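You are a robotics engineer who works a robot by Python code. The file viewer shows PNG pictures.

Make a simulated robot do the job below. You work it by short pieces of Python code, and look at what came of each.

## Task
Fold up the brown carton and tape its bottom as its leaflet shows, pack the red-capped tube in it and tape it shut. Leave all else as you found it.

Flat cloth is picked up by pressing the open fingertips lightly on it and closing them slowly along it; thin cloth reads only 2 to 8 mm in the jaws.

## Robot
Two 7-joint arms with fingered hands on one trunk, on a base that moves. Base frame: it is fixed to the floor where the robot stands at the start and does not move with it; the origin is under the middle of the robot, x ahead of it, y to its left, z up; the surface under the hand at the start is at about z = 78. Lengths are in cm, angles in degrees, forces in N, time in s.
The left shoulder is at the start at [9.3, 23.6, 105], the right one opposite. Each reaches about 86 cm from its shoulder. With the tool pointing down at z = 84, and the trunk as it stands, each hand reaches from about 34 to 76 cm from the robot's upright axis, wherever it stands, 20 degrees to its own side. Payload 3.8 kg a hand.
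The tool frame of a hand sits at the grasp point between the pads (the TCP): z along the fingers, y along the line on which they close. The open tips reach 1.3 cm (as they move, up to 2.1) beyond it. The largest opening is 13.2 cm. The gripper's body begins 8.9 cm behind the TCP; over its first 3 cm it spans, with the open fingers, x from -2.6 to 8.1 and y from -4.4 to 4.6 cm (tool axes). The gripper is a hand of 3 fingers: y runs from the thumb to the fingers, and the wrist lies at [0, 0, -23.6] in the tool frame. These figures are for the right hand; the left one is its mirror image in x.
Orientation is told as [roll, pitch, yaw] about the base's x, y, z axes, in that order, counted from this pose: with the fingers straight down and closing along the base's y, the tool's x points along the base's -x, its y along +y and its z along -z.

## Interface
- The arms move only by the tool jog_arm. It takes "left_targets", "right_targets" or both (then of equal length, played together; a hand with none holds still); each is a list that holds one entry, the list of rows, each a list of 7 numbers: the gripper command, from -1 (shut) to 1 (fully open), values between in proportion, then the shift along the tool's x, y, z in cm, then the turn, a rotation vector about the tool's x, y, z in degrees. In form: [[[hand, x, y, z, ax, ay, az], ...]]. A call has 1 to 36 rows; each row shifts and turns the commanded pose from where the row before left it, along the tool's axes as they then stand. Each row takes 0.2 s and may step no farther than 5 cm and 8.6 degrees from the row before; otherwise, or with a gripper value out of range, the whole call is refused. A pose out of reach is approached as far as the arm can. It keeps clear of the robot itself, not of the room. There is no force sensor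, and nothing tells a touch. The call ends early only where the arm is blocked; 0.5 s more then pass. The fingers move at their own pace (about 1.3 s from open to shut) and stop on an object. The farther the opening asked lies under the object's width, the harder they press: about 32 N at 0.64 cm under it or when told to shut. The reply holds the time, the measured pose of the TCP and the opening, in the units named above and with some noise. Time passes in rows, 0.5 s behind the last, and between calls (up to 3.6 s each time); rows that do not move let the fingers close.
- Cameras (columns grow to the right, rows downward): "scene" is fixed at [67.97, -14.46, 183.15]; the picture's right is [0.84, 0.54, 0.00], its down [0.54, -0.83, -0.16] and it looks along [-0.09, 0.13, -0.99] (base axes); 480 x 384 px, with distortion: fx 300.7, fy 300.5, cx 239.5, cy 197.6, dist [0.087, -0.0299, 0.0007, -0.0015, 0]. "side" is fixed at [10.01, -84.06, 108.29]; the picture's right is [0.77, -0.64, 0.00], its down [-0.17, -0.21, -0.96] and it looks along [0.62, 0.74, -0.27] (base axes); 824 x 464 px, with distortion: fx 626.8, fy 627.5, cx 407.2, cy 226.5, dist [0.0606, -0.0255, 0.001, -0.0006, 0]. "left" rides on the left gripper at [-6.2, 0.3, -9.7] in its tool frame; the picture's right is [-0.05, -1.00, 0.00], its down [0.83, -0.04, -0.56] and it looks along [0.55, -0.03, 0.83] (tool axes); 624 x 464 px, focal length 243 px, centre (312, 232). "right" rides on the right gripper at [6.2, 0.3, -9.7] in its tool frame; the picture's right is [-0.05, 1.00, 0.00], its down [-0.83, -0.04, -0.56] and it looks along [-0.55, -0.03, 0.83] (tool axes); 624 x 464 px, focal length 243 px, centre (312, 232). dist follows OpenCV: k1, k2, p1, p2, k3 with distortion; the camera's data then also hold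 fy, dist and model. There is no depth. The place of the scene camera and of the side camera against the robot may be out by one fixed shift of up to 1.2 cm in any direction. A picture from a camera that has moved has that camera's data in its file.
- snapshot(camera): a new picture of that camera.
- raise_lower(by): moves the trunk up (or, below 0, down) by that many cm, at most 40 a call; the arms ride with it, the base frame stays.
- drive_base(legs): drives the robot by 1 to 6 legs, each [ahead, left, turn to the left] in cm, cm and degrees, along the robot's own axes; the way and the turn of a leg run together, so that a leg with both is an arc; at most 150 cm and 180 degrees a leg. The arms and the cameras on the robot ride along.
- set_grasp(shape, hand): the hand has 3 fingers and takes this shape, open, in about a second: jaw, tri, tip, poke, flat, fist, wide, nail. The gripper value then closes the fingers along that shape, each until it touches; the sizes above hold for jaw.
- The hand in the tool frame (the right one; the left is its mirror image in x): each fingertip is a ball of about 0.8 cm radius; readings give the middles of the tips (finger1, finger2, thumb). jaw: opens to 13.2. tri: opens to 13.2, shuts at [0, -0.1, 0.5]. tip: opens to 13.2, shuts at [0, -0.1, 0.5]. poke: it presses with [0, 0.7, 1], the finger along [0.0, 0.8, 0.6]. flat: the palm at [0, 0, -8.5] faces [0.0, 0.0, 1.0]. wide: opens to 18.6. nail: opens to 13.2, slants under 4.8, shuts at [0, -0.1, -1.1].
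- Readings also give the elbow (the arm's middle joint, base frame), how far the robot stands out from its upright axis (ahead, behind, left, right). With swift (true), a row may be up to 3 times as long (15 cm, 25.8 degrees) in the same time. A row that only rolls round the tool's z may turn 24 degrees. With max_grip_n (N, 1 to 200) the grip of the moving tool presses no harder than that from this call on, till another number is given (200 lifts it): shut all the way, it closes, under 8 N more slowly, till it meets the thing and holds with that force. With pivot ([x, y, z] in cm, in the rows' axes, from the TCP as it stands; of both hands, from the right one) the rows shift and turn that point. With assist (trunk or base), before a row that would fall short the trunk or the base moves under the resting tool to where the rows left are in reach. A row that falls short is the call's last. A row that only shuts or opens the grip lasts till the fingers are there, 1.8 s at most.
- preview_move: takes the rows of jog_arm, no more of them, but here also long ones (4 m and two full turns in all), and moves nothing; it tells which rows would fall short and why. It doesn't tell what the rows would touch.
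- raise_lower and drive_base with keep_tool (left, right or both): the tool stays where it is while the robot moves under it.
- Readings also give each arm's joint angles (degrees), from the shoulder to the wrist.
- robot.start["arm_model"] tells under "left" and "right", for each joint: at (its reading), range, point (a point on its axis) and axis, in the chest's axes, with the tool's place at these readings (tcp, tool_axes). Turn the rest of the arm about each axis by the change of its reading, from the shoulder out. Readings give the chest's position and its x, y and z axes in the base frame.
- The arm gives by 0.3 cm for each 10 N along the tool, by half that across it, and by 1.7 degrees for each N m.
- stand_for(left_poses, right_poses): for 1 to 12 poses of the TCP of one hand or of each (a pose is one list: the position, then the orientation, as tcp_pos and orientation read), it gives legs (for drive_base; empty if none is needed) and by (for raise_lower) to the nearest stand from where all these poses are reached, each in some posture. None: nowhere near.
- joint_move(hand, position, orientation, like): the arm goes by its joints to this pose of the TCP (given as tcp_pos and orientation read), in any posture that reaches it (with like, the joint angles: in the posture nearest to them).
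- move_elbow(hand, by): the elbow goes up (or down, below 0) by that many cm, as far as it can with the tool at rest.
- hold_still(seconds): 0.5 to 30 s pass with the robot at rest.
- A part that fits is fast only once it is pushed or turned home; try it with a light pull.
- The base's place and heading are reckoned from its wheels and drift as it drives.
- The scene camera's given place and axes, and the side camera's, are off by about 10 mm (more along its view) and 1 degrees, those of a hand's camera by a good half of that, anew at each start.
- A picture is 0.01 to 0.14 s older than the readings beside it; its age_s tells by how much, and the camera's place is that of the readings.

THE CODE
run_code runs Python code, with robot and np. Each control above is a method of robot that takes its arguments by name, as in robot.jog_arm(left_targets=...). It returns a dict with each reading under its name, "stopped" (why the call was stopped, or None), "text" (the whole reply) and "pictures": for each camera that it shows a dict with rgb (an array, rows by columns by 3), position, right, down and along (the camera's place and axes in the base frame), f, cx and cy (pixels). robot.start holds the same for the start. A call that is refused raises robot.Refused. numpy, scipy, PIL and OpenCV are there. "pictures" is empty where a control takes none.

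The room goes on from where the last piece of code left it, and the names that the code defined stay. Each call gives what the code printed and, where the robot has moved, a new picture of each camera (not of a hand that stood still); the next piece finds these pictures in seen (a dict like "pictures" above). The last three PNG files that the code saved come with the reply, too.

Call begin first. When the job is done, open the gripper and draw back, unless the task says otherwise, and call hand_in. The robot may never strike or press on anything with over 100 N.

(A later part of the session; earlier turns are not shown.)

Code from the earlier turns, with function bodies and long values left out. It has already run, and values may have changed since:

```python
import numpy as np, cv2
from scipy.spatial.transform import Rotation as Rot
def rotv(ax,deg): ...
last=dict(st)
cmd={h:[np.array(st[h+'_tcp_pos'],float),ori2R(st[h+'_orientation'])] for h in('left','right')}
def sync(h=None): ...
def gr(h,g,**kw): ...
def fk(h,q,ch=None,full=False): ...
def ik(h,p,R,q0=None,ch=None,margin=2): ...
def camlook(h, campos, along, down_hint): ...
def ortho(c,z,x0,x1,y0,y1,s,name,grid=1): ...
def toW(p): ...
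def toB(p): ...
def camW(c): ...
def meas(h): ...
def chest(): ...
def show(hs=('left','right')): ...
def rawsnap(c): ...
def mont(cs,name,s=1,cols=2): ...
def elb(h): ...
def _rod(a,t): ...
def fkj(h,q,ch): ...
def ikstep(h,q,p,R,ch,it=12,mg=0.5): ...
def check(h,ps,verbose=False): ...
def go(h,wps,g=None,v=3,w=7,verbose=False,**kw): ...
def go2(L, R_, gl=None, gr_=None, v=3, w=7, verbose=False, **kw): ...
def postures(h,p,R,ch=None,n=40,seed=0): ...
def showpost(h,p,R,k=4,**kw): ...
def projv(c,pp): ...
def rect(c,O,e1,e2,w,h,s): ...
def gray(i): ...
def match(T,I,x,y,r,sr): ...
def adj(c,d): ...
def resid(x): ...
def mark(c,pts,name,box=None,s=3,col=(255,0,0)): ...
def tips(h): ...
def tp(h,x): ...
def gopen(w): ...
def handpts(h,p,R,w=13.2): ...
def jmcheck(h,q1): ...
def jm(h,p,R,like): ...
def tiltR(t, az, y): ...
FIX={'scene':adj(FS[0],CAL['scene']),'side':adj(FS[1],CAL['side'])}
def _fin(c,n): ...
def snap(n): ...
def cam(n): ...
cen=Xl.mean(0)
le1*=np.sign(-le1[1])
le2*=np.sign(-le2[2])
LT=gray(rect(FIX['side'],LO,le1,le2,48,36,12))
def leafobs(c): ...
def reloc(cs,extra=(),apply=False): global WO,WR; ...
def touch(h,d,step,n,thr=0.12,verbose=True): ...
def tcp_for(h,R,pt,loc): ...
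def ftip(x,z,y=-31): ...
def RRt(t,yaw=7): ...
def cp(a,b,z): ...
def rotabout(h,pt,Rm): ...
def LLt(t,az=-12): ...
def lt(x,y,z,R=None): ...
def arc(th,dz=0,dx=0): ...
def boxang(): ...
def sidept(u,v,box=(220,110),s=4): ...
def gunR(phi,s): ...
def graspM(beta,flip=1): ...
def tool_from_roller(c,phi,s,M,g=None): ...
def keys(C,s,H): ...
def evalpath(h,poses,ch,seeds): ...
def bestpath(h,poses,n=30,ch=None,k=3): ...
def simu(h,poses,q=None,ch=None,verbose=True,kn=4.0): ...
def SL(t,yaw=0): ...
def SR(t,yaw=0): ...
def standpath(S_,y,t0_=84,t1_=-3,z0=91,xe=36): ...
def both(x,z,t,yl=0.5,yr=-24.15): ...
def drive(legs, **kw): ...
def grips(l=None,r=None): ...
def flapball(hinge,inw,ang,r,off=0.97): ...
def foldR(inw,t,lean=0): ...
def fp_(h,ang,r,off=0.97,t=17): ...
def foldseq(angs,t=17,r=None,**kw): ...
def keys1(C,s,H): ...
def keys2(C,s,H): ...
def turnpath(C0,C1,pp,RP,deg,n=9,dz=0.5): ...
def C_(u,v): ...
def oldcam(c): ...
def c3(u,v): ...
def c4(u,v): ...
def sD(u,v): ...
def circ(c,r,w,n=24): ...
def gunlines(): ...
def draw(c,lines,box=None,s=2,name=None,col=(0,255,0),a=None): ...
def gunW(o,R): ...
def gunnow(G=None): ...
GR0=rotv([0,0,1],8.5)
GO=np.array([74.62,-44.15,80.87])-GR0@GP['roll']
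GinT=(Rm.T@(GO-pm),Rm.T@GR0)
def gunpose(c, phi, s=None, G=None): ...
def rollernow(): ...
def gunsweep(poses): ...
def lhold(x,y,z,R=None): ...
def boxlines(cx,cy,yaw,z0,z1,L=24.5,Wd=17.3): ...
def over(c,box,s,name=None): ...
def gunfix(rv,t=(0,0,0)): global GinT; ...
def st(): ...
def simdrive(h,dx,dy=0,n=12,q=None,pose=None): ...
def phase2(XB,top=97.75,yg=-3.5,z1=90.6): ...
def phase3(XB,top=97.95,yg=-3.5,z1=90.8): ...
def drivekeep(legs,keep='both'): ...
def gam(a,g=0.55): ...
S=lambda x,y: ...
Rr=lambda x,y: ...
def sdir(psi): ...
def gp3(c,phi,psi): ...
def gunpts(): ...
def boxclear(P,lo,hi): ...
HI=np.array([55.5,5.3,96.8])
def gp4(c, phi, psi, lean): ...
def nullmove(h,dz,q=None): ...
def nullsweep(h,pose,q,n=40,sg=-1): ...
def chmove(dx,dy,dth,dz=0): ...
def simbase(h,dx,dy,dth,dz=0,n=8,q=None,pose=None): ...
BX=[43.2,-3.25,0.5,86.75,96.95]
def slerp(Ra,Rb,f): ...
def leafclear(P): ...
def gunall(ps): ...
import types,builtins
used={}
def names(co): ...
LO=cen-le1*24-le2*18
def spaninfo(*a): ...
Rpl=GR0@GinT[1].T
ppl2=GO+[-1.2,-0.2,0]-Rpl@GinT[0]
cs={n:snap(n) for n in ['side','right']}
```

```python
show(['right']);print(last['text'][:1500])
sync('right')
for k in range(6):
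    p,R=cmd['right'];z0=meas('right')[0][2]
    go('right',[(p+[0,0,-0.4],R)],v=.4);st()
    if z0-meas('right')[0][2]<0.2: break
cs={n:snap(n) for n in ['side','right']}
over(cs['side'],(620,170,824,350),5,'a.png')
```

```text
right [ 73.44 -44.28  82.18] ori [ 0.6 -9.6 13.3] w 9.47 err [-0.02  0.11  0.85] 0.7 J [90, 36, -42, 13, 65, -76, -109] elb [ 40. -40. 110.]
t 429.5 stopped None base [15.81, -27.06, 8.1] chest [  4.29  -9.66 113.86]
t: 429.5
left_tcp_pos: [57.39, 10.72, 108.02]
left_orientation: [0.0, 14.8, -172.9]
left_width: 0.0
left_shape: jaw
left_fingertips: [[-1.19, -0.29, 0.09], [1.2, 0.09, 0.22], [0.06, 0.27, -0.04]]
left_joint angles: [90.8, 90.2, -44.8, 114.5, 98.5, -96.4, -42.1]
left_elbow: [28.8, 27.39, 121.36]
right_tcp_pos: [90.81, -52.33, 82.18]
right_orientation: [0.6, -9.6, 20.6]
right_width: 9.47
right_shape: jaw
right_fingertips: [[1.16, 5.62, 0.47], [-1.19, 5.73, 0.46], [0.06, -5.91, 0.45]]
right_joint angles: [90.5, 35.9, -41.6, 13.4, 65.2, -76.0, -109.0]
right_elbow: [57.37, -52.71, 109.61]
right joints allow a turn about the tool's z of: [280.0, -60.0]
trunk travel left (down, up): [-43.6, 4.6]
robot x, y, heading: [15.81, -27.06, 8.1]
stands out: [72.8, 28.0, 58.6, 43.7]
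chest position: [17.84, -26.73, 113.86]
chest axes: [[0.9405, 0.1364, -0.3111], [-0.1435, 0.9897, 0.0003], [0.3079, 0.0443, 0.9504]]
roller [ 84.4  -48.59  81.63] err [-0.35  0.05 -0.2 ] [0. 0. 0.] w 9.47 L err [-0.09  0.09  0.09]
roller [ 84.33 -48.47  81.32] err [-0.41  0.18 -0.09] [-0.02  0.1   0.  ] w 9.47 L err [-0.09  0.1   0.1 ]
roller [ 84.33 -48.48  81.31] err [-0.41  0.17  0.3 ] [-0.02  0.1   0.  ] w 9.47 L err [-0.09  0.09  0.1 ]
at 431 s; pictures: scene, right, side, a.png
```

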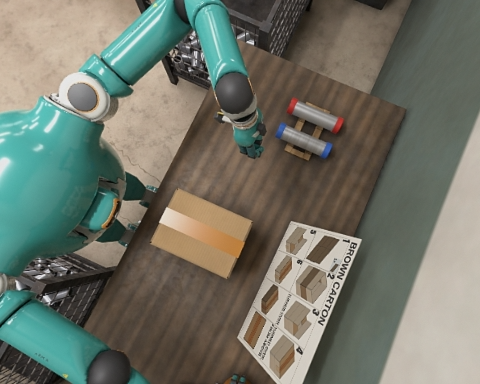

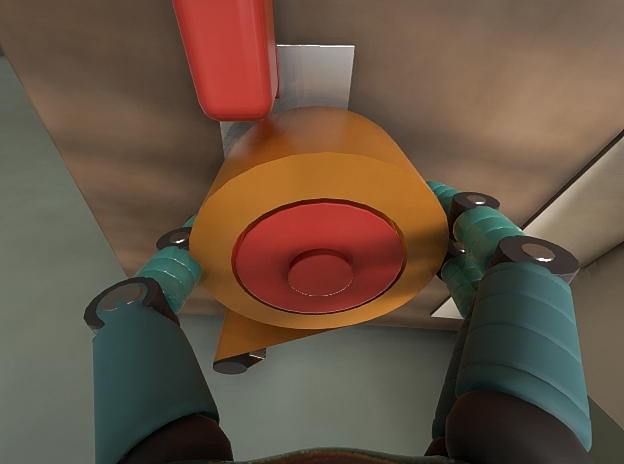

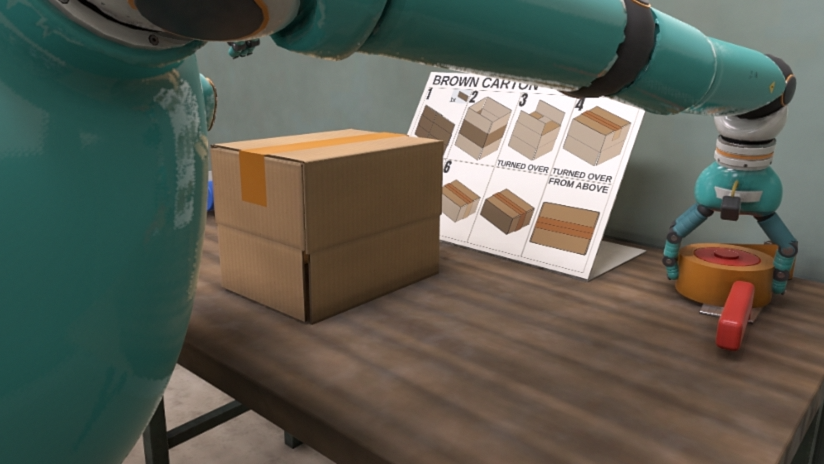

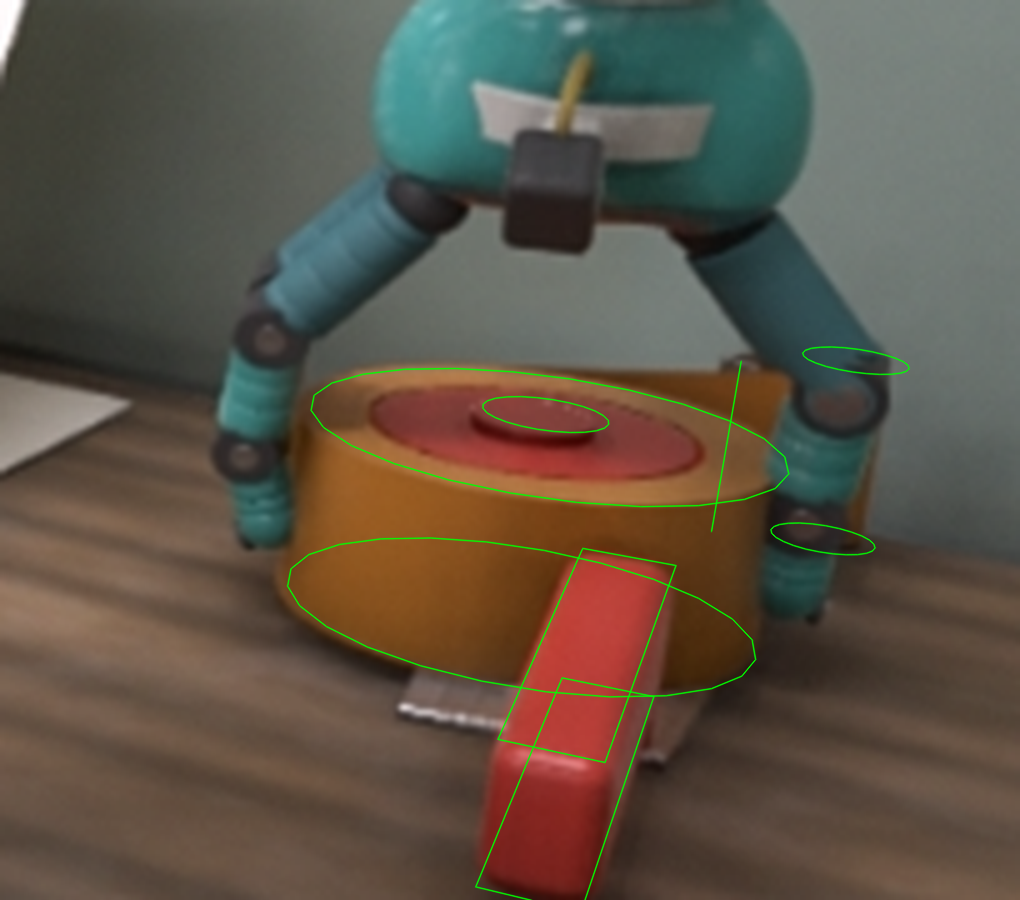

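```python
p,R=cmd['right'];go('right',[(p+[0,0,0.2],R)],v=.4)
gr('right',1);print(last['right_width'])
p,R=meas('right');GP1=(p.copy(),R.copy());sync('right')
go('right',[(p+[-0.3,0,3],R),(p+[-2,0,8],R),(p+[-9,0,13],R)],v=1.5,verbose=True);show(['right'])
cs={n:snap(n) for n in ['side','right']}
GO1=GO+[-1.5,0,0]
draw(cs['side'],gunW(GO1,GR0),(620,170,824,370),4.5,'a.png');draw(cs['right'],gunW(GO1,GR0),(150,100,480,400),3,'b.png');
```

```text
13.17
sim right maxerr 0.01 min elbow z 108 min wrist z 106 end elbow [ 33. -54. 109.] qend [  75.   59.  -29.   75.   69. -101.  -80.] margins [ 83.  61. 111.  20.  95.  14.  67.]
right [ 64.   -44.    94.48] ori [ 0.4 -9.6 13.3] w 13.17 err [-0.09  0.14 -0.08] 0.1 J [74, 59, -28, 75, 68, -101, -80] elb [ 33. -54. 108.]
t 436.5 stopped None base [15.81, -27.06, 8.1] chest [  4.2   -9.68 113.94]
at 436 s; pictures: scene, right, side, a.png, b.png
```

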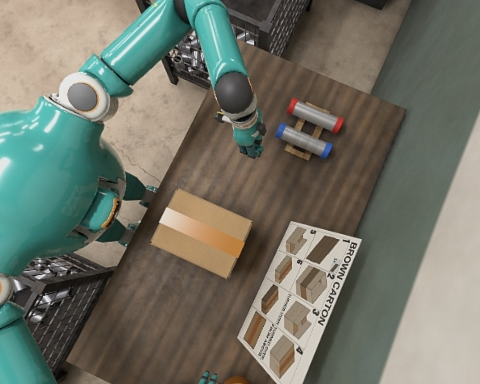

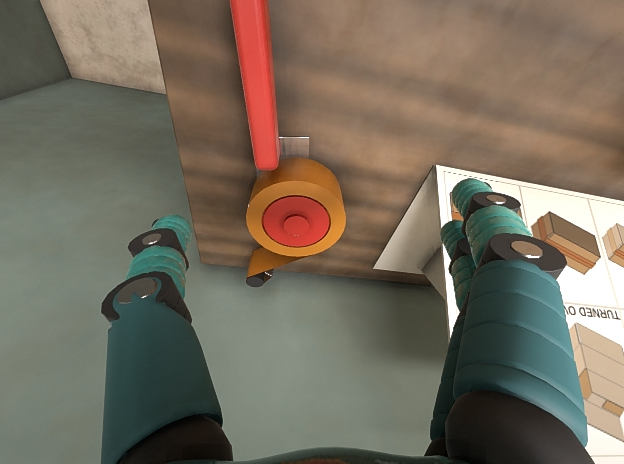

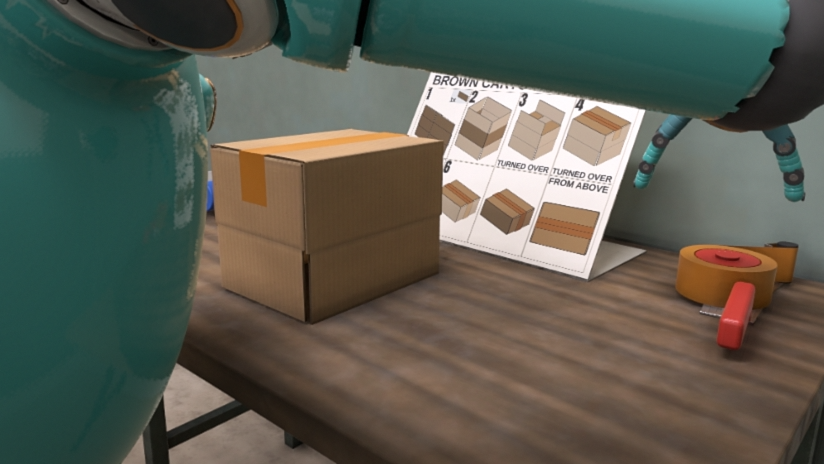

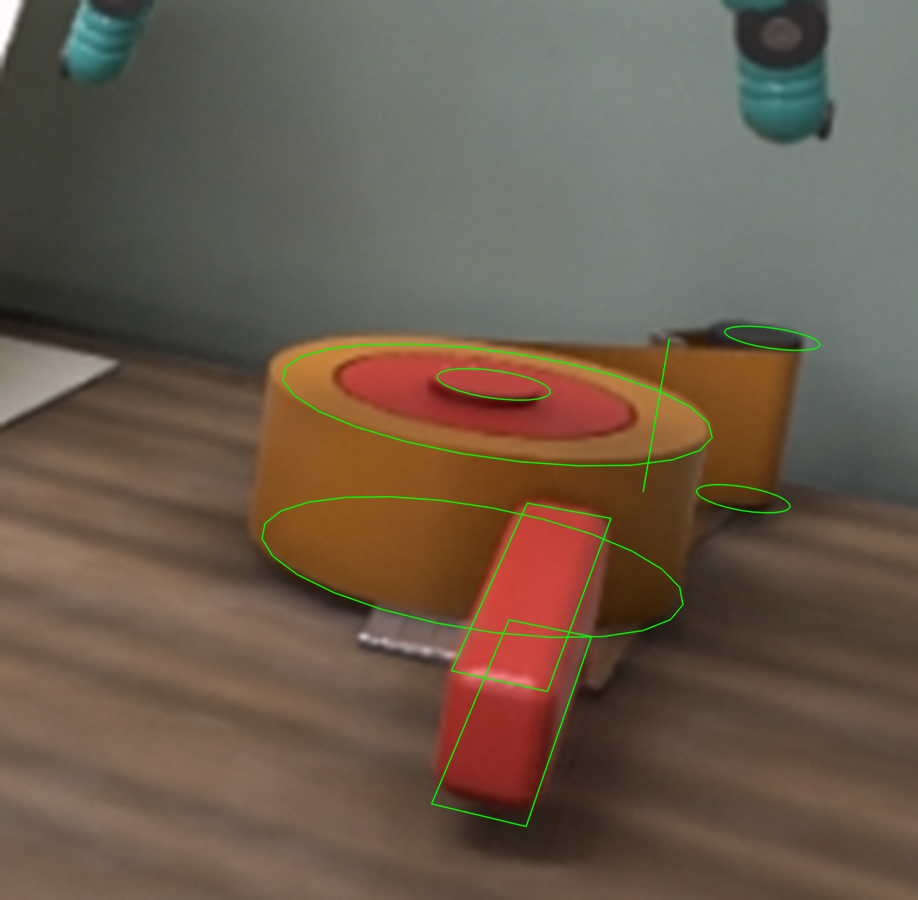

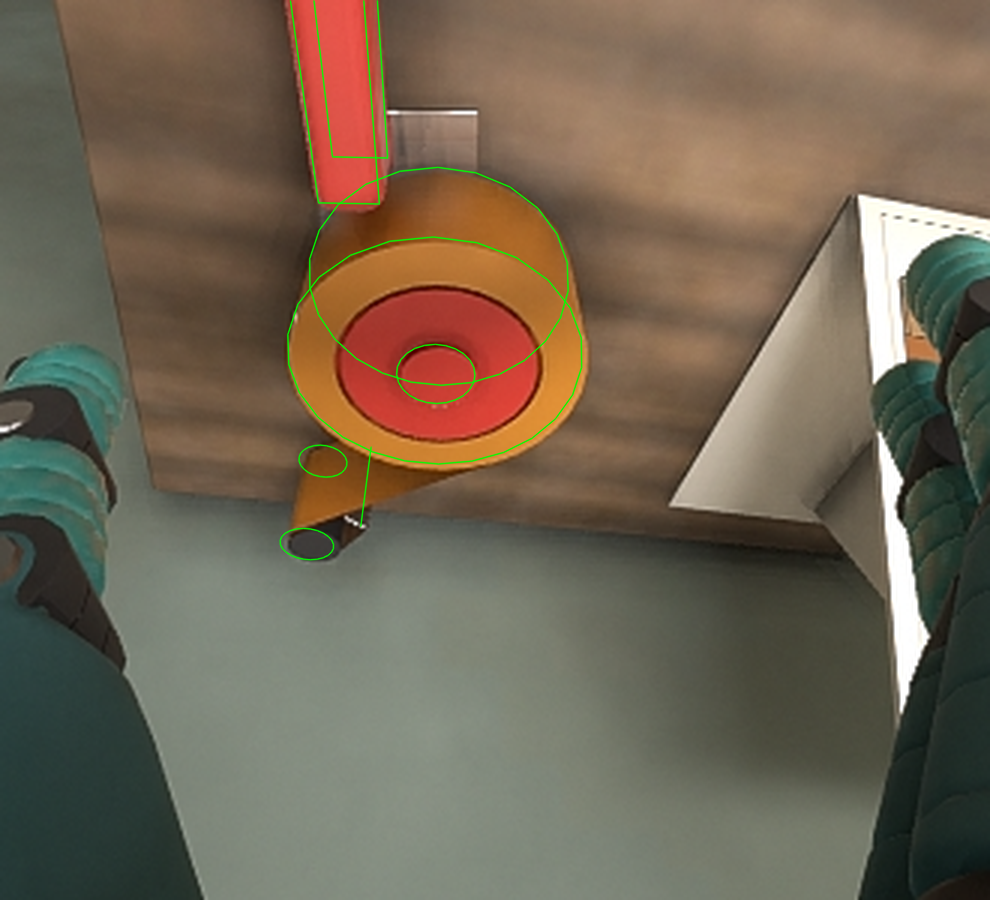

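```python
def sqR(h,rho,yaw=0):
    r=np.radians(rho);c=np.array([-np.cos(r),0,np.sin(r)])
    z=np.array([0,-1.,0]) if h=='left' else np.array([0,1.,0]);x=-c if h=='left' else c
    return rotv([0,0,1],yaw)@np.column_stack([x,np.cross(z,x),z])
def flipposes(h,r0,r1,C0=(43.2,-3.25),C1=(41,-3.25),half=9.9):
    sg=1 if h=='left' else -1;C0=np.array(C0);C1=np.array(C1)
    out=[(np.array([C0[0],C0[1]+sg*half,89.5]),sqR(h,r0)),(np.array([C0[0],C0[1]+sg*half,98]),sqR(h,r0))]
    for k in range(1,5):
        C=C0+(C1-C0)*k/4;out.append((np.array([C[0],C[1]+sg*half,98]),sqR(h,r0+(r1-r0)*k/4)))
    out.append((np.array([C1[0],C1[1]+sg*half,85.5]),sqR(h,r1)))
    return out
chn=chest()
for RX in (-6,-14):
  for r0,r1 in ((0,180),(180,0)):
    print('robot X',RX,'rho',r0,r1)
    c2=(np.array([RX+2.2,-3.25,113.8]),chn[1])
    for h in ('left','right'): bestpath(h,flipposes(h,r0,r1),n=16,ch=c2,k=2)
```

```text
robot X -6 rho 0 180
  left score 9 [  81.   63.  -98.   82. -155.  -61. -137.] -> [  94.   54. -130.   81. -131.  -72.   23.] elbow [ 23.  43. 112.] [ 27.  38. 111.] minz 111
  left score 4 [  77.   63.  -91.   82. -160.  -60. -133.] -> [  93.   55. -128.   81. -132.  -71.   24.] elbow [ 22.  44. 110.] [ 27.  38. 111.] minz 110
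  right score 2 [  73.   66.  -87.   85. -162.  -59. -132.] -> [  92.   58. -127.   83. -133.  -70.   23.] elbow [ 22. -51. 110.] [ 28. -45. 111.] minz 110
  right score 2 [ 44.  52. -35.  84. 152. -61. -99.] -> [ 42.  52. -40.  83. 155. -61.  73.] elbow [ 17. -50.  97.] [ 15. -49.  95.] minz 95
robot X -6 rho 180 0
  left score 1 [  75.   63.  -89.   83. -162.  -59.   48.] -> [  71.   61.  -90.   82. -162.  -60. -137.] elbow [ 22.  44. 110.] [ 22.  43. 105.] minz 105
  left score 1 [  74.   63.  -87.   83. -163.  -59.   49.] -> [  71.   61.  -90.   82. -162.  -60. -137.] elbow [ 22.  44. 109.] [ 22.  43. 105.] minz 105
  right score 1 [  73.   66.  -87.   85. -162.  -59.   48.] -> [  69.   64.  -88.   84. -162.  -59. -138.] elbow [ 22. -51. 110.] [ 22. -50. 105.] minz 105
  right score 0 [  72.   66.  -85.   85. -164.  -58.   48.] -> [  69.   64.  -88.   84. -162.  -59. -138.] elbow [ 22. -51. 110.] [ 22. -50. 105.] minz 105
robot X -14 rho 0 180
  left score 6 [  83.   50.  -96.   56. -158.  -73. -127.] -> [  92.   44. -128.   56. -130.  -81.   37.] elbow [ 19.  38. 109.] [ 21.  33. 108.] minz 108
  left score 2 [  61.   42.  -41.   56.  152.  -74. -102.] -> [ 58.  42. -46.  56. 156. -73.  72.] elbow [15. 38. 98.] [14. 37. 96.] minz 96
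  right score 8 [  82.   53.  -97.   59. -156.  -72. -128.] -> [  91.   47. -128.   59. -130.  -80.   35.] elbow [ 19. -45. 110.] [ 22. -40. 108.] minz 108
  right score 6 [  81.   54.  -94.   59. -158.  -71. -127.] -> [  91.   47. -128.   59. -130.  -80.   36.] elbow [ 19. -45. 109.] [ 22. -40. 108.] minz 108
robot X -14 rho 180 0
  left score 1 [  80.   50.  -89.   56. -163.  -72.   56.] -> [  77.   49.  -93.   56. -160.  -72. -130.] elbow [ 18.  39. 108.] [ 18.  37. 103.] minz 103
  left score 1 [  80.   50.  -89.   56. -163.  -72.   56.] -> [  77.   49.  -93.   56. -160.  -72. -130.] elbow [ 18.  39. 108.] [ 18.  37. 103.] minz 103
  right score 1 [  78.   54.  -88.   59. -163.  -70.   55.] -> [  76.   52.  -92.   60. -160.  -71. -131.] elbow [ 19. -46. 108.] [ 18. -44. 104.] minz 104
  right score 1 [  78.   54.  -88.   59. -163.  -70.   55.] -> [  76.   52.  -92.   60. -160.  -71. -131.] elbow [ 19. -46. 108.] [ 18. -44. 104.] minz 104
at 436 s; pictures: none, as the robot has not moved
```

```python
BP={}
for RX in (-6,-10,-14):
  for r0,r1 in ((0,-180),(30,-150),(-180,0)):
    print('robot X',RX,'rho',r0,r1)
    c2=(np.array([RX+2.2,-3.25,113.8]),chn[1])
    for h in ('left',): BP[RX,r0,h]=bestpath(h,flipposes(h,r0,r1),n=20,ch=c2,k=2)
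```

```text
robot X -6 rho 0 -180
  left score 13 [ 75.  63. -88.  82.  17.  59.  49.] -> [  46.   52.  -45.   81.  -22.   61. -109.] elbow [ 22.  44. 109.] [15. 42. 95.] minz 95
  left score 9 [ 72.  63. -83.  82.  13.  59.  51.] -> [  44.   50.  -40.   81.  -27.   62. -105.] elbow [ 21.  44. 108.] [15. 42. 94.] minz 94
robot X -6 rho 30 -150
  left score 11 [ 73.  63. -86.  82.  15.  59.  80.] -> [ 45.  51. -42.  81. -25.  61. -77.] elbow [ 22.  44. 109.] [15. 42. 95.] minz 95
  left score 6 [ 105.   51. -141.   82.   57.   77.   54.] -> [  78.   61. -100.   82.   26.   62. -113.] elbow [ 28.  37. 119.] [ 23.  42. 107.] minz 107
robot X -6 rho -180 0
  left score 39 [  60.   60.  -63.   82.   -4.   58. -116.] -> [  81.   60. -105.   82.   30.   63.   35.] elbow [ 19.  45. 104.] [ 24.  41. 107.] minz 104
  left score 5 [ 100.   55. -132.   82.   50.   73. -153.] -> [  97.   52. -135.   81.   53.   75.   21.] elbow [ 27.  39. 117.] [ 28.  36. 112.] minz 112
robot X -10 rho 0 -180
  left score 13 [ 77.  57. -88.  71.  16.  65.  53.] -> [  52.   48.  -45.   70.  -23.   66. -108.] elbow [ 20.  42. 109.] [14. 40. 95.] minz 95
  left score 6 [ 103.   47. -141.   70.   59.   81.   30.] -> [  80.   55. -101.   70.   27.   67. -138.] elbow [ 25.  35. 117.] [ 21.  39. 106.] minz 106
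robot X -10 rho 30 -150
  left score 13 [ 77.  57. -89.  71.  17.  65.  82.] -> [ 52.  48. -46.  70. -22.  66. -78.] elbow [ 20.  42. 109.] [15. 40. 95.] minz 95
  left score 6 [ 103.   47. -141.   70.   59.   81.   60.] -> [  80.   55. -101.   70.   27.   67. -108.] elbow [ 25.  35. 117.] [ 21.  39. 106.] minz 106
robot X -10 rho -180 0
  left score 38 [  65.   55.  -64.   71.   -4.   63. -115.] -> [  82.   55. -106.   70.   30.   68.   40.] elbow [ 18.  42. 104.] [ 22.  39. 107.] minz 104
  left score 15 [  83.   57.  -98.   71.   25.   66. -132.] -> [  93.   50. -128.   70.   48.   75.   30.] elbow [ 21.  41. 111.] [ 24.  36. 110.] minz 110
robot X -14 rho 0 -180
  left score 17 [ 81.  50. -92.  56.  19.  72.  55.] -> [  60.   44.  -52.   56.  -18.   72. -111.] elbow [ 18.  39. 108.] [14. 37. 97.] minz 97
  left score 16 [  97.   44. -131.   56.   52.   82.   41.] -> [  78.   49.  -96.   56.   22.   72. -131.] elbow [ 22.  34. 114.] [ 18.  37. 104.] minz 104
robot X -14 rho 30 -150
  left score 17 [ 81.  50. -91.  56.  18.  72.  85.] -> [ 60.  44. -51.  56. -19.  72. -80.] elbow [ 18.  39. 108.] [14. 37. 97.] minz 97
  left score 9 [ 74.  50. -76.  56.   5.  71.  92.] -> [ 55.  39. -36.  56. -33.  75. -74.] elbow [ 17.  39. 106.] [13. 36. 94.] minz 94
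robot X -14 rho -180 0
  left score 37 [  70.   48.  -65.   56.   -4.   71. -113.] -> [  82.   48. -105.   56.   30.   74.   45.] elbow [ 16.  39. 103.] [ 19.  36. 105.] minz 103
  left score 18 [ 59.  40. -35.  55. -34.  75. -99.] -> [ 69.  48. -75.  56.   3.  70.  58.] elbow [14. 37. 97.] [ 16.  38. 101.] minz 97
at 436 s; pictures: none, as the robot has not moved
```

```python
p,R=cmd['right'];go('right',[(np.array([52,-38,106]),SR(15))],v=3,verbose=True)
drive([[-12,6.4,0]]);show()
cs={n:snap(n) for n in ['left','right']};reloc([cs['left'],cs['right']])
PRE={'left':np.array([43.2,-3.25+22,104]),'right':np.array([43.2,-3.25-22,104])};QP={}
for h in PRE:
    chx=chest();q,e,ps_=ikstep(h,np.array([65,55,-64,71,-4,63,-115.]),PRE[h],sqR(h,-180),(chx[0],Rot.from_matrix(chx[1]).as_matrix()),it=60);QP[h]=q;print(h,q.round(0),e,ps_[3].round(0),ps_[5].round(0));jmcheck(h,q)
```

```text
sim right maxerr 0.01 min elbow z 109 min wrist z 120 end elbow [ 30. -58. 113.] qend [  76.   71.  -22.  111.   84. -113.  -38.] margins [ 94.  76. 120.  33.  80.   2.  99.]
left [ 36.03  28.77 108.11] ori [  0.   14.9 179.7] w 0.0 err [0. 0. 0.] 0.0 J [91, 90, -45, 114, 99, -97, -42] elb [ 10.  49. 121.]
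right [ 39.83 -31.62 106.12] ori [ -0.2 -15.1  -0.2] w 13.17 err [0. 0. 0.] 0.0 J [84, 79, -36, 111, 90, -103, -37] elb [ 16. -53. 117.]
t 439.9 stopped None base [3.27, -22.12, 8.1] chest [ -8.    -3.29 113.91]
reloc n 48 dx,dy,dyaw,dz [-0.06 -0.32 -0.03  0.14] res 0.42
left [  71.   74.  -60.   74.    1.   76. -102.] 0.012664616851044423 [ 14.  47. 110.] [ 43.  42. 104.]
jm left hand box [24. 15. 96.] [ 66.  37. 125.] elbow minz 110 wrist minz 104
right [  68.   77.  -59.   76.    2.   75. -104.] 0.00015980604767572968 [ 14. -54. 111.] [ 43. -49. 104.]
jm right hand box [ 28. -40.  96.] [ 68. -20. 123.] elbow minz 111 wrist minz 104
at 440 s; pictures: scene, right, left, side
```

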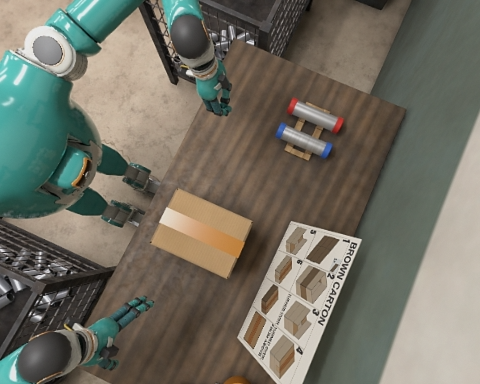

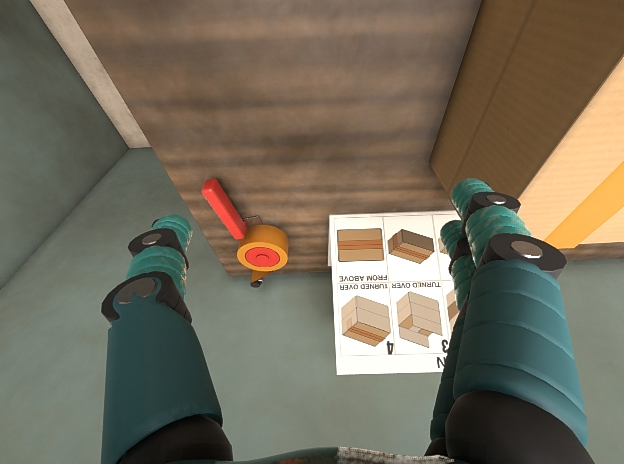

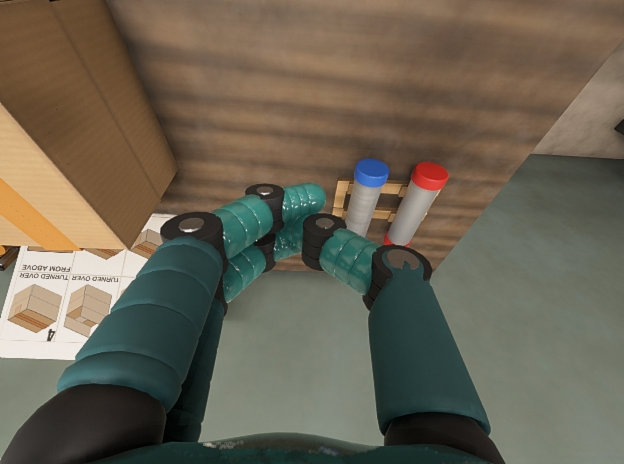

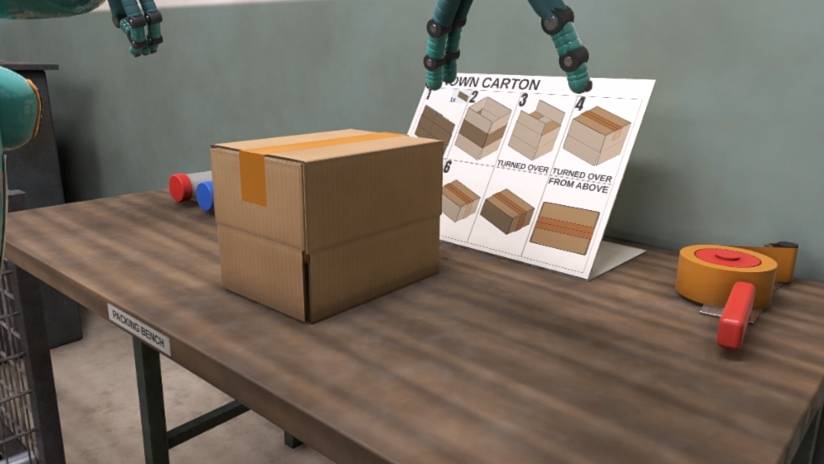

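```python
reloc([cs['left'],cs['right']],apply=True)
grips(gopen(2.6),gopen(2.6))
for h in PRE: jm(h,PRE[h],sqR(h,-180),QP[h])
show();print(last['left_fingertips'],last['right_fingertips'])
go2([(np.array([43.2,-3.25+13,89.6]),sqR('left',-180))],[(np.array([43.2,-3.25-13,89.6]),sqR('right',-180))],v=2.5,verbose=True);show()
cs={n:snap(n) for n in ['left','right','side','scene']}
mont([draw(cs[n],boxlines(*BX),None,1.5) for n in ('left','right')],'a.png',1)
draw(cs['scene'],boxlines(*BX),(110,130,300,330),5,'b.png');
```

```text
reloc n 48 dx,dy,dyaw,dz [-0.06 -0.32 -0.03  0.14] res 0.42
left [ 43.22  18.83 104.  ] ori [-90.1  -0.2   0.3] w 2.59 err [ 0.02  0.08 -0.  ] 0.3 J [68, 73, -56, 75, -1, 75, -101] elb [ 14.  47. 109.]
right [ 43.11 -25.26 104.04] ori [ -90.2    0.  -179.8] w 2.66 err [-0.09 -0.01  0.04] 0.3 J [64, 76, -53, 76, -1, 75, -102] elb [ 14. -54. 110.]
t 452.3 stopped None base [3.23, -22.11, 8.1] chest [ -7.75  -3.06 113.92]
[[-1.19, 2.11, 0.54], [1.19, 2.12, 0.48], [0.01, -2.24, 0.41]] [[1.18, 2.08, 0.49], [-1.18, 2.15, 0.53], [0.02, -2.23, 0.4]]
sim left maxerr 0.00 min elbow z 101 min wrist z 90 end elbow [ 17.  42. 101.] qend [  63.   56.  -61.   68.   -6.   68. -113.] margins [103.  76.  86.  66. 158.  42.  59.]
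sim right maxerr 0.00 min elbow z 101 min wrist z 90 end elbow [ 17. -49. 101.] qend [  59.   59.  -58.   71.   -6.   67. -113.] margins [107.  73.  89.  67. 158.  42.  59.]
left [43.17  9.81 89.67] ori [-89.8  -0.1   0.3] w 2.59 err [-0.03  0.06  0.07] 0.3 J [62, 56, -60, 69, -6, 67, -113] elb [ 17.  42. 101.]
right [ 43.28 -16.2   89.65] ori [ -90.2    0.  -179.8] w 2.66 err [0.08 0.05 0.05] 0.3 J [60, 58, -58, 70, -6, 68, -113] elb [ 17. -49. 101.]
t 454.7 stopped None base [3.23, -22.11, 8.1] chest [ -7.75  -3.06 113.93]
at 455 s; pictures: scene, right, left, side, a.png, b.png
```

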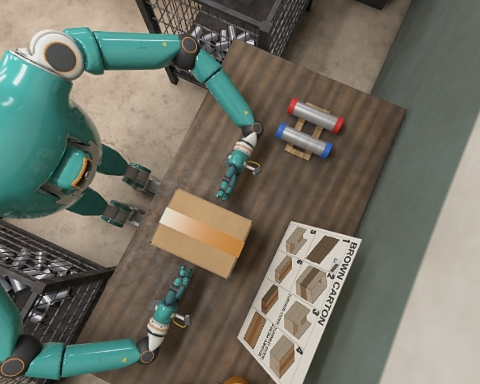

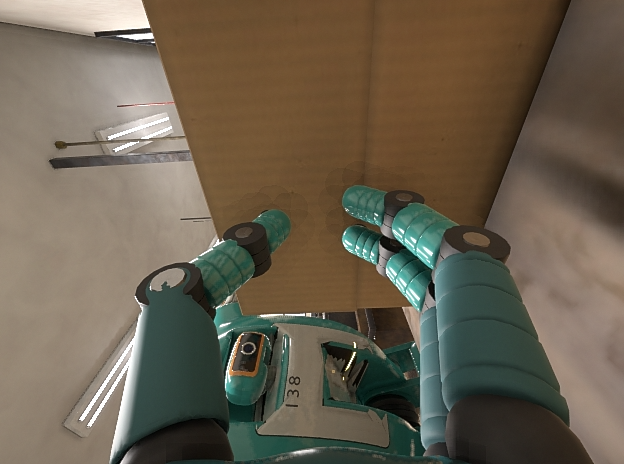

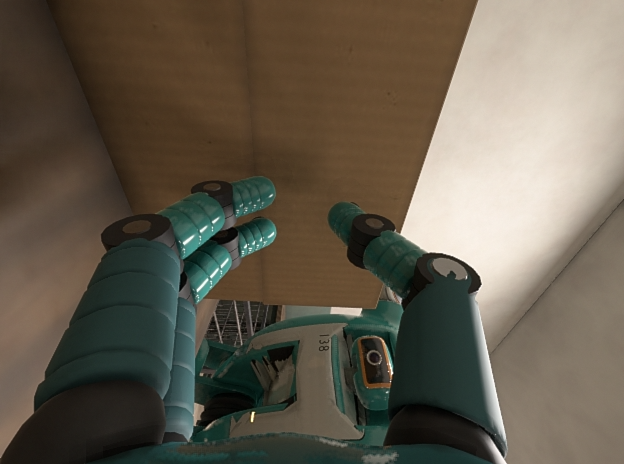

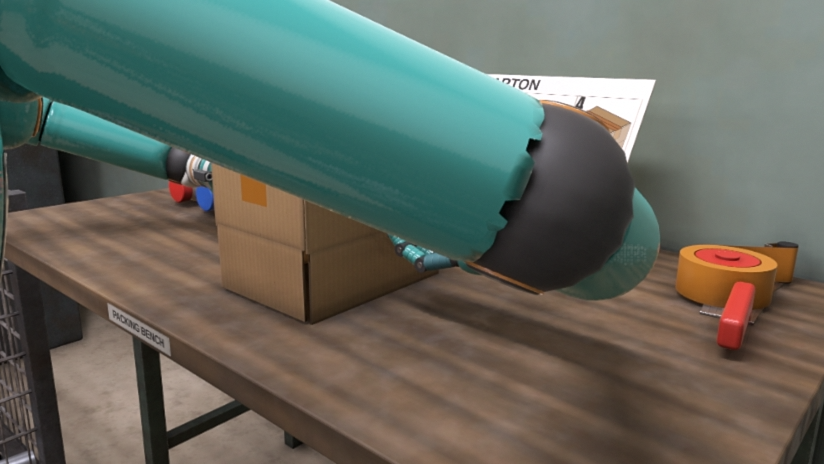

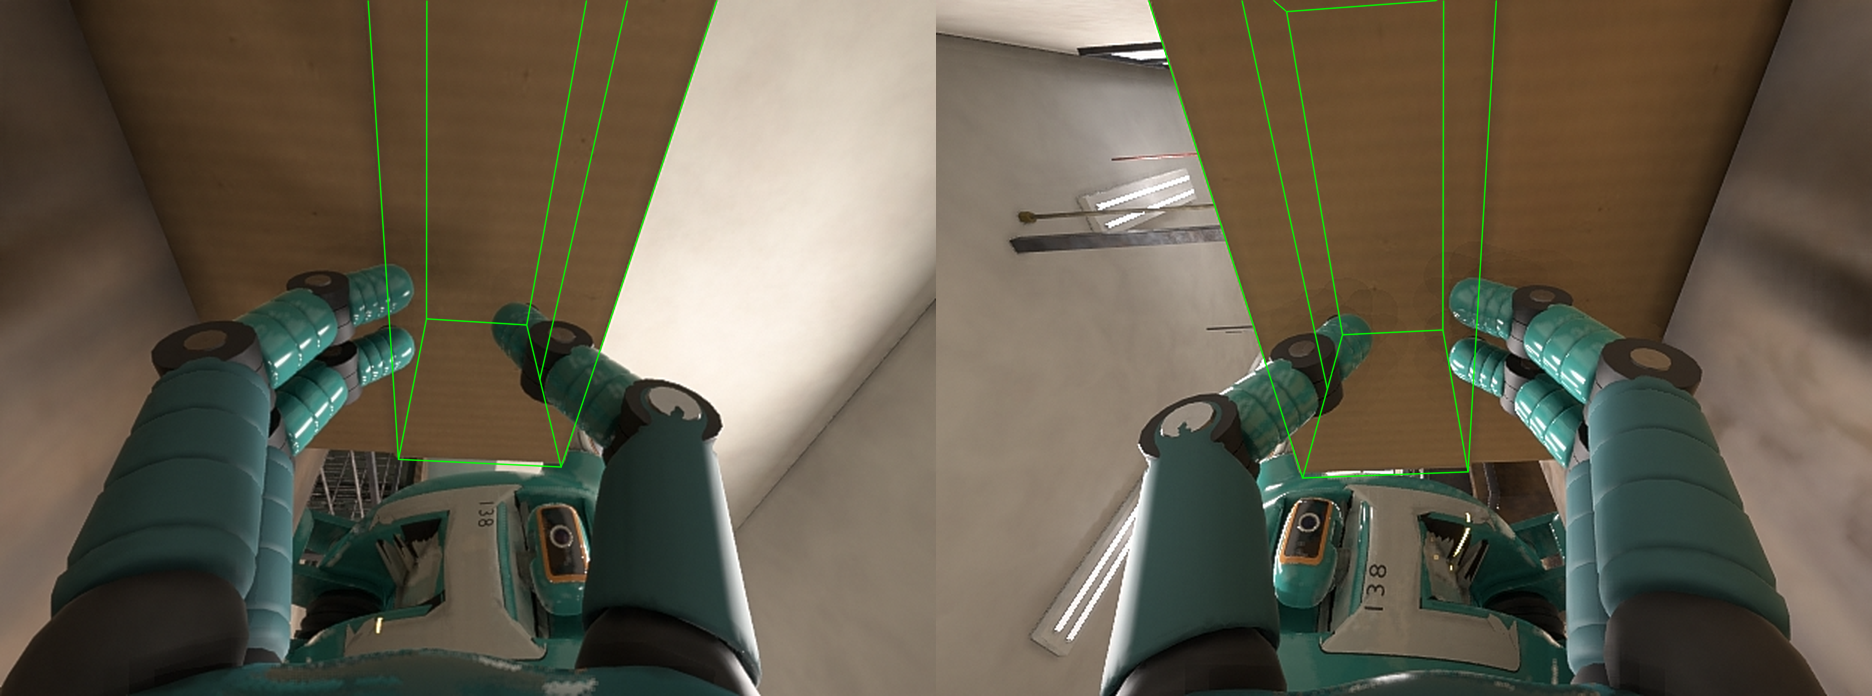

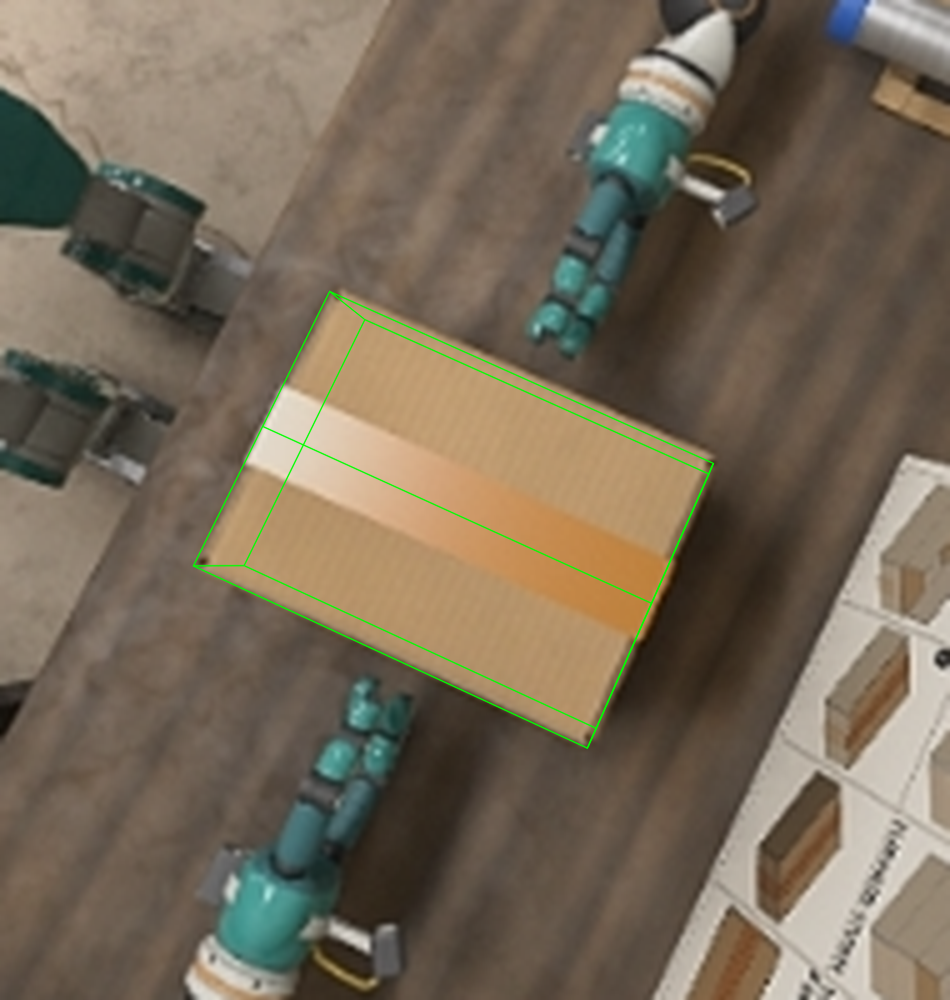

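```python
YC=-3.2;ZG=90.0
def sq(half,C=None,z=None,rho=-180,yaw=0):
    C=np.array([43.2,YC]) if C is None else np.array(C);z=ZG if z is None else z;d=rotv([0,0,1],yaw)@[0,half,0];c=np.array([C[0],C[1],z])
    return (c+d,sqR('left',rho,yaw)),(c-d,sqR('right',rho,yaw))
def lag2(): print('L',(meas('left')[0]-cmd['left'][0]).round(2),'R',(meas('right')[0]-cmd['right'][0]).round(2),'sep %.2f'%np.linalg.norm(meas('left')[0]-meas('right')[0]),'w',last['left_width'],last['right_width'],np.round(last['left_fingertips'],1)[:,2],np.round(last['right_fingertips'],1)[:,2])
for half,v in ((10.6,1),(10.1,.4),(9.8,.3),(9.55,.3)):
    l,r=sq(half,yaw=0.4);go2([l],[r],v=v);print(half,end=' ');lag2()
cs={n:snap(n) for n in ['left','right','scene']}
draw(cs['scene'],boxlines(*BX),(110,130,300,330),5,'b.png');
```

```text
10.6 L [-0.01 -0.08 -0.  ] R [-0.02 -0.   -0.09] sep 21.13 w 2.59 2.66 [0.5 0.5 0.4] [0.5 0.5 0.4]
10.1 L [ 0.16  0.27 -0.12] R [ 0.1  -0.17 -0.13] sep 20.63 w 2.64 2.69 [0.5 0.5 0.4] [0.5 0.5 0.4]
9.8 L [ 0.19  0.52 -0.1 ] R [ 0.03 -0.62 -0.1 ] sep 20.74 w 2.72 2.57 [0.5 0.5 0.4] [0.5 0.5 0.4]
9.55 L [ 0.01  0.72 -0.15] R [ 0.16 -0.69 -0.11] sep 20.51 w 2.62 2.64 [0.5 0.5 0.4] [0.5 0.5 0.4]
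at 458 s; pictures: scene, right, left, side, b.png
```

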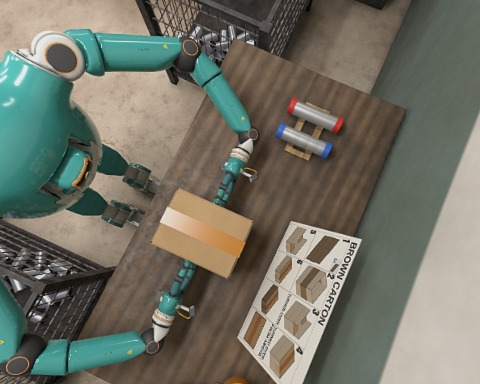

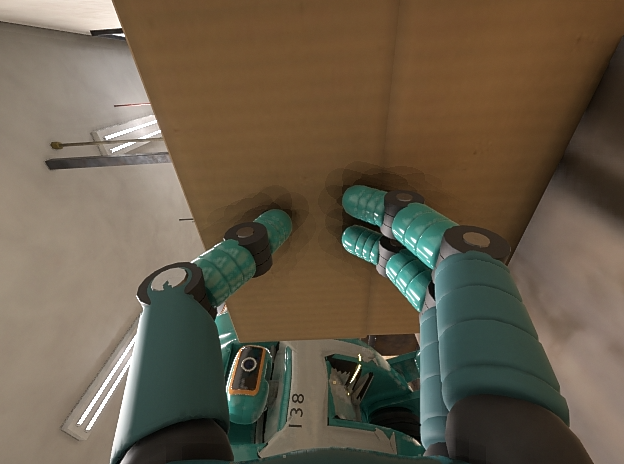

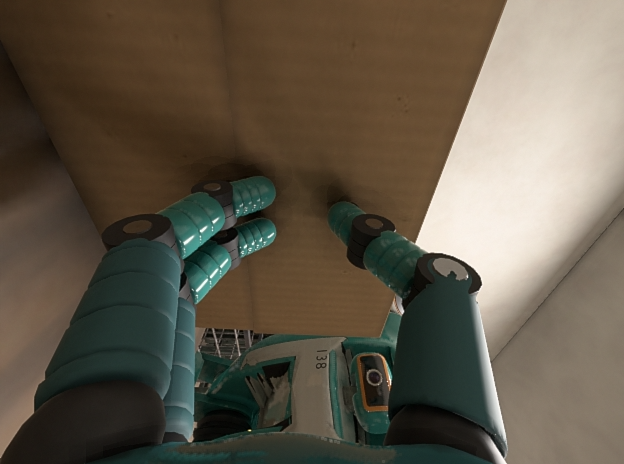

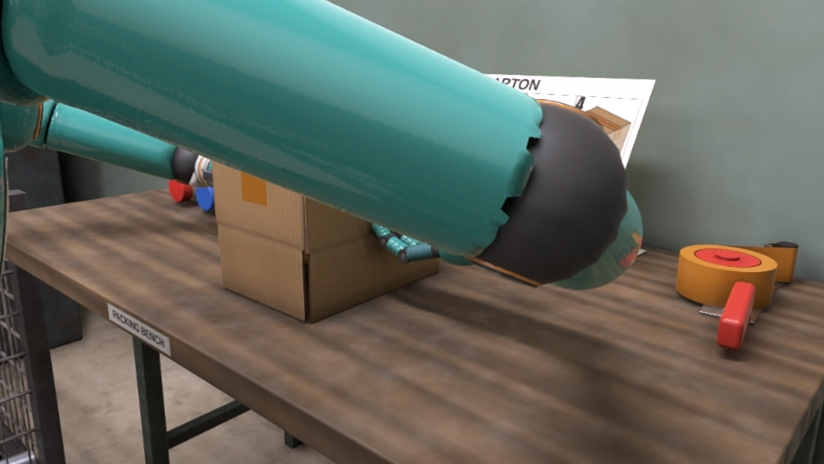

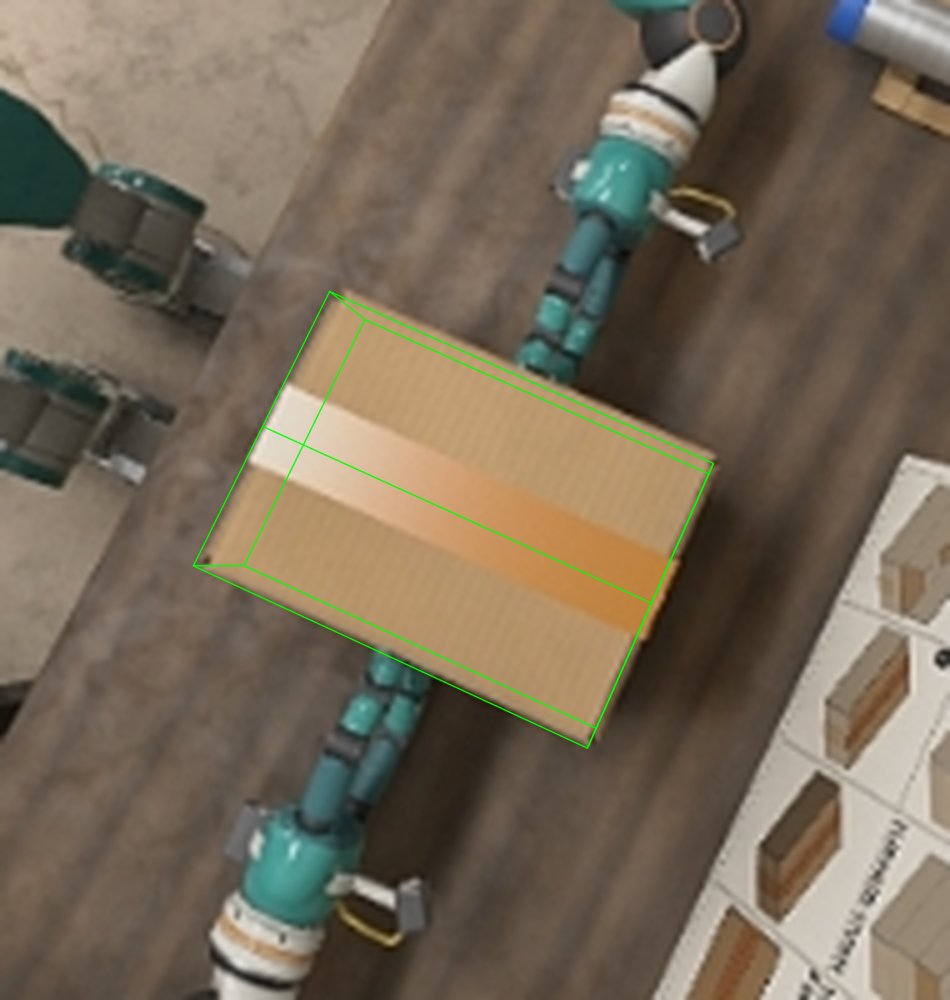

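```python
HF=9.72
l,r=sq(HF,yaw=0.4);go2([l],[r],v=.3)
l,r=sq(HF,z=98.5);go2([l],[r],v=1.2);lag2()
cs={n:snap(n) for n in ['left','right','scene','side']}
```

```text
L [ 0.24  0.65 -0.07] R [ 0.06 -0.53 -0.11] sep 20.62 w 2.38 2.58 [0.5 0.5 0.5] [0.5 0.5 0.4]
at 461 s; pictures: scene, right, left, side
```

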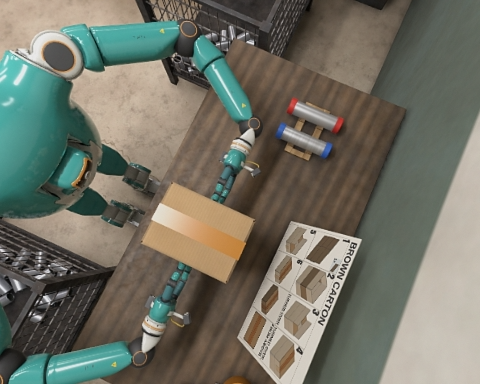

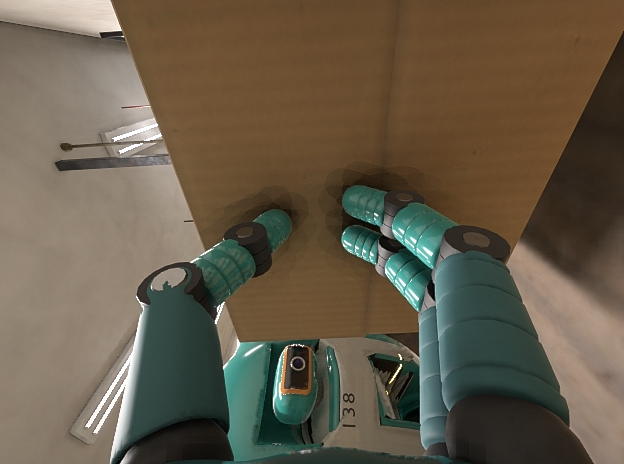

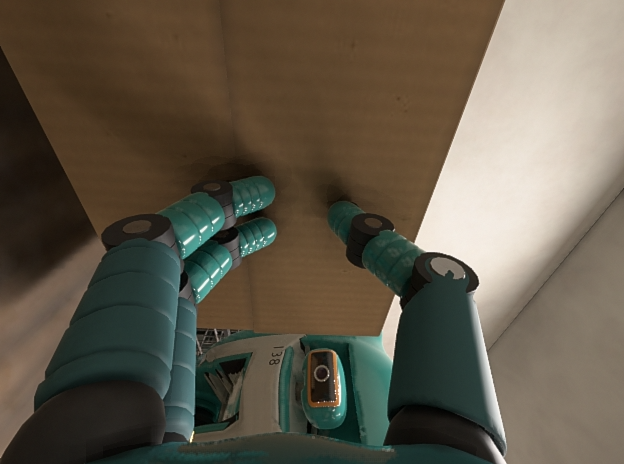

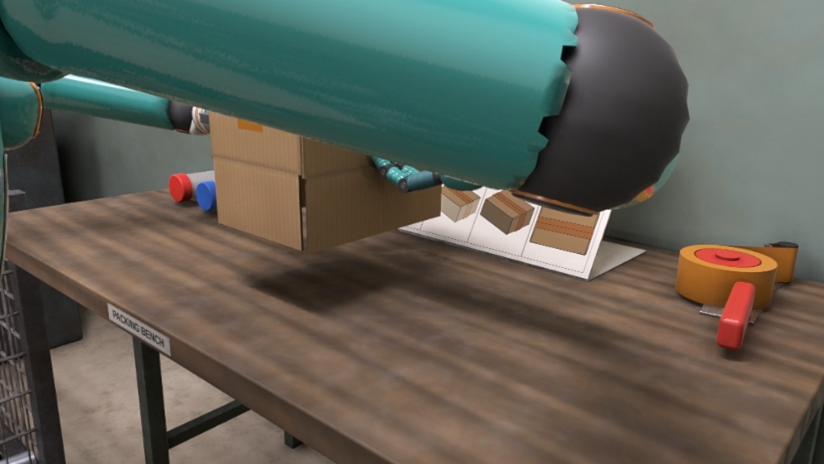

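```python
ws=[sq(HF,C=[43.2-2.2*k/4,YC],z=98.5,rho=-180+45*k) for k in range(1,5)]
go2([w[0] for w in ws[:2]],[w[1] for w in ws[:2]],v=1,w=4,verbose=True);lag2()
m1=snap('scene');m2=snap('side')
go2([w[0] for w in ws[2:]],[w[1] for w in ws[2:]],v=1,w=4,verbose=True);lag2()
mont([m1,m2],'a.png',1)
```

```text
sim left maxerr 0.02 min elbow z 105 min wrist z 98 end elbow [ 18.  44. 110.] qend [ 80.  67. -81.  86.  13.  57. -28.] margins [ 90.  80.  66.  58. 151.  58.  71.]
sim right maxerr 0.01 min elbow z 106 min wrist z 98 end elbow [ 18. -50. 110.] qend [ 78.  70. -78.  88.  13.  57. -28.] margins [ 92.  77.  69.  56. 151.  58.  71.]
L [ 0.19  0.63 -0.25] R [ 0.   -0.68 -0.06] sep 20.75 w 2.68 2.65 [0.5 0.5 0.6] [0.6 0.5 0.4]
sim left maxerr 0.02 min elbow z 111 min wrist z 98 end elbow [ 20.  43. 115.] qend [  93.   68. -101.   89.   28.   59.   50.] margins [ 77.  79.  46.  55. 136.  56. 122.]
sim right maxerr 0.01 min elbow z 111 min wrist z 98 end elbow [ 20. -50. 115.] qend [ 91.  72. -99.  91.  27.  59.  50.] margins [ 79.  75.  48.  53. 137.  56. 122.]
L [ 0.15  0.62 -0.35] R [ 0.16 -0.56 -0.08] sep 20.62 w 2.62 2.64 [0.5 0.5 0.4] [0.5 0.5 0.4]
at 472 s; pictures: scene, right, left, side, a.png
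```

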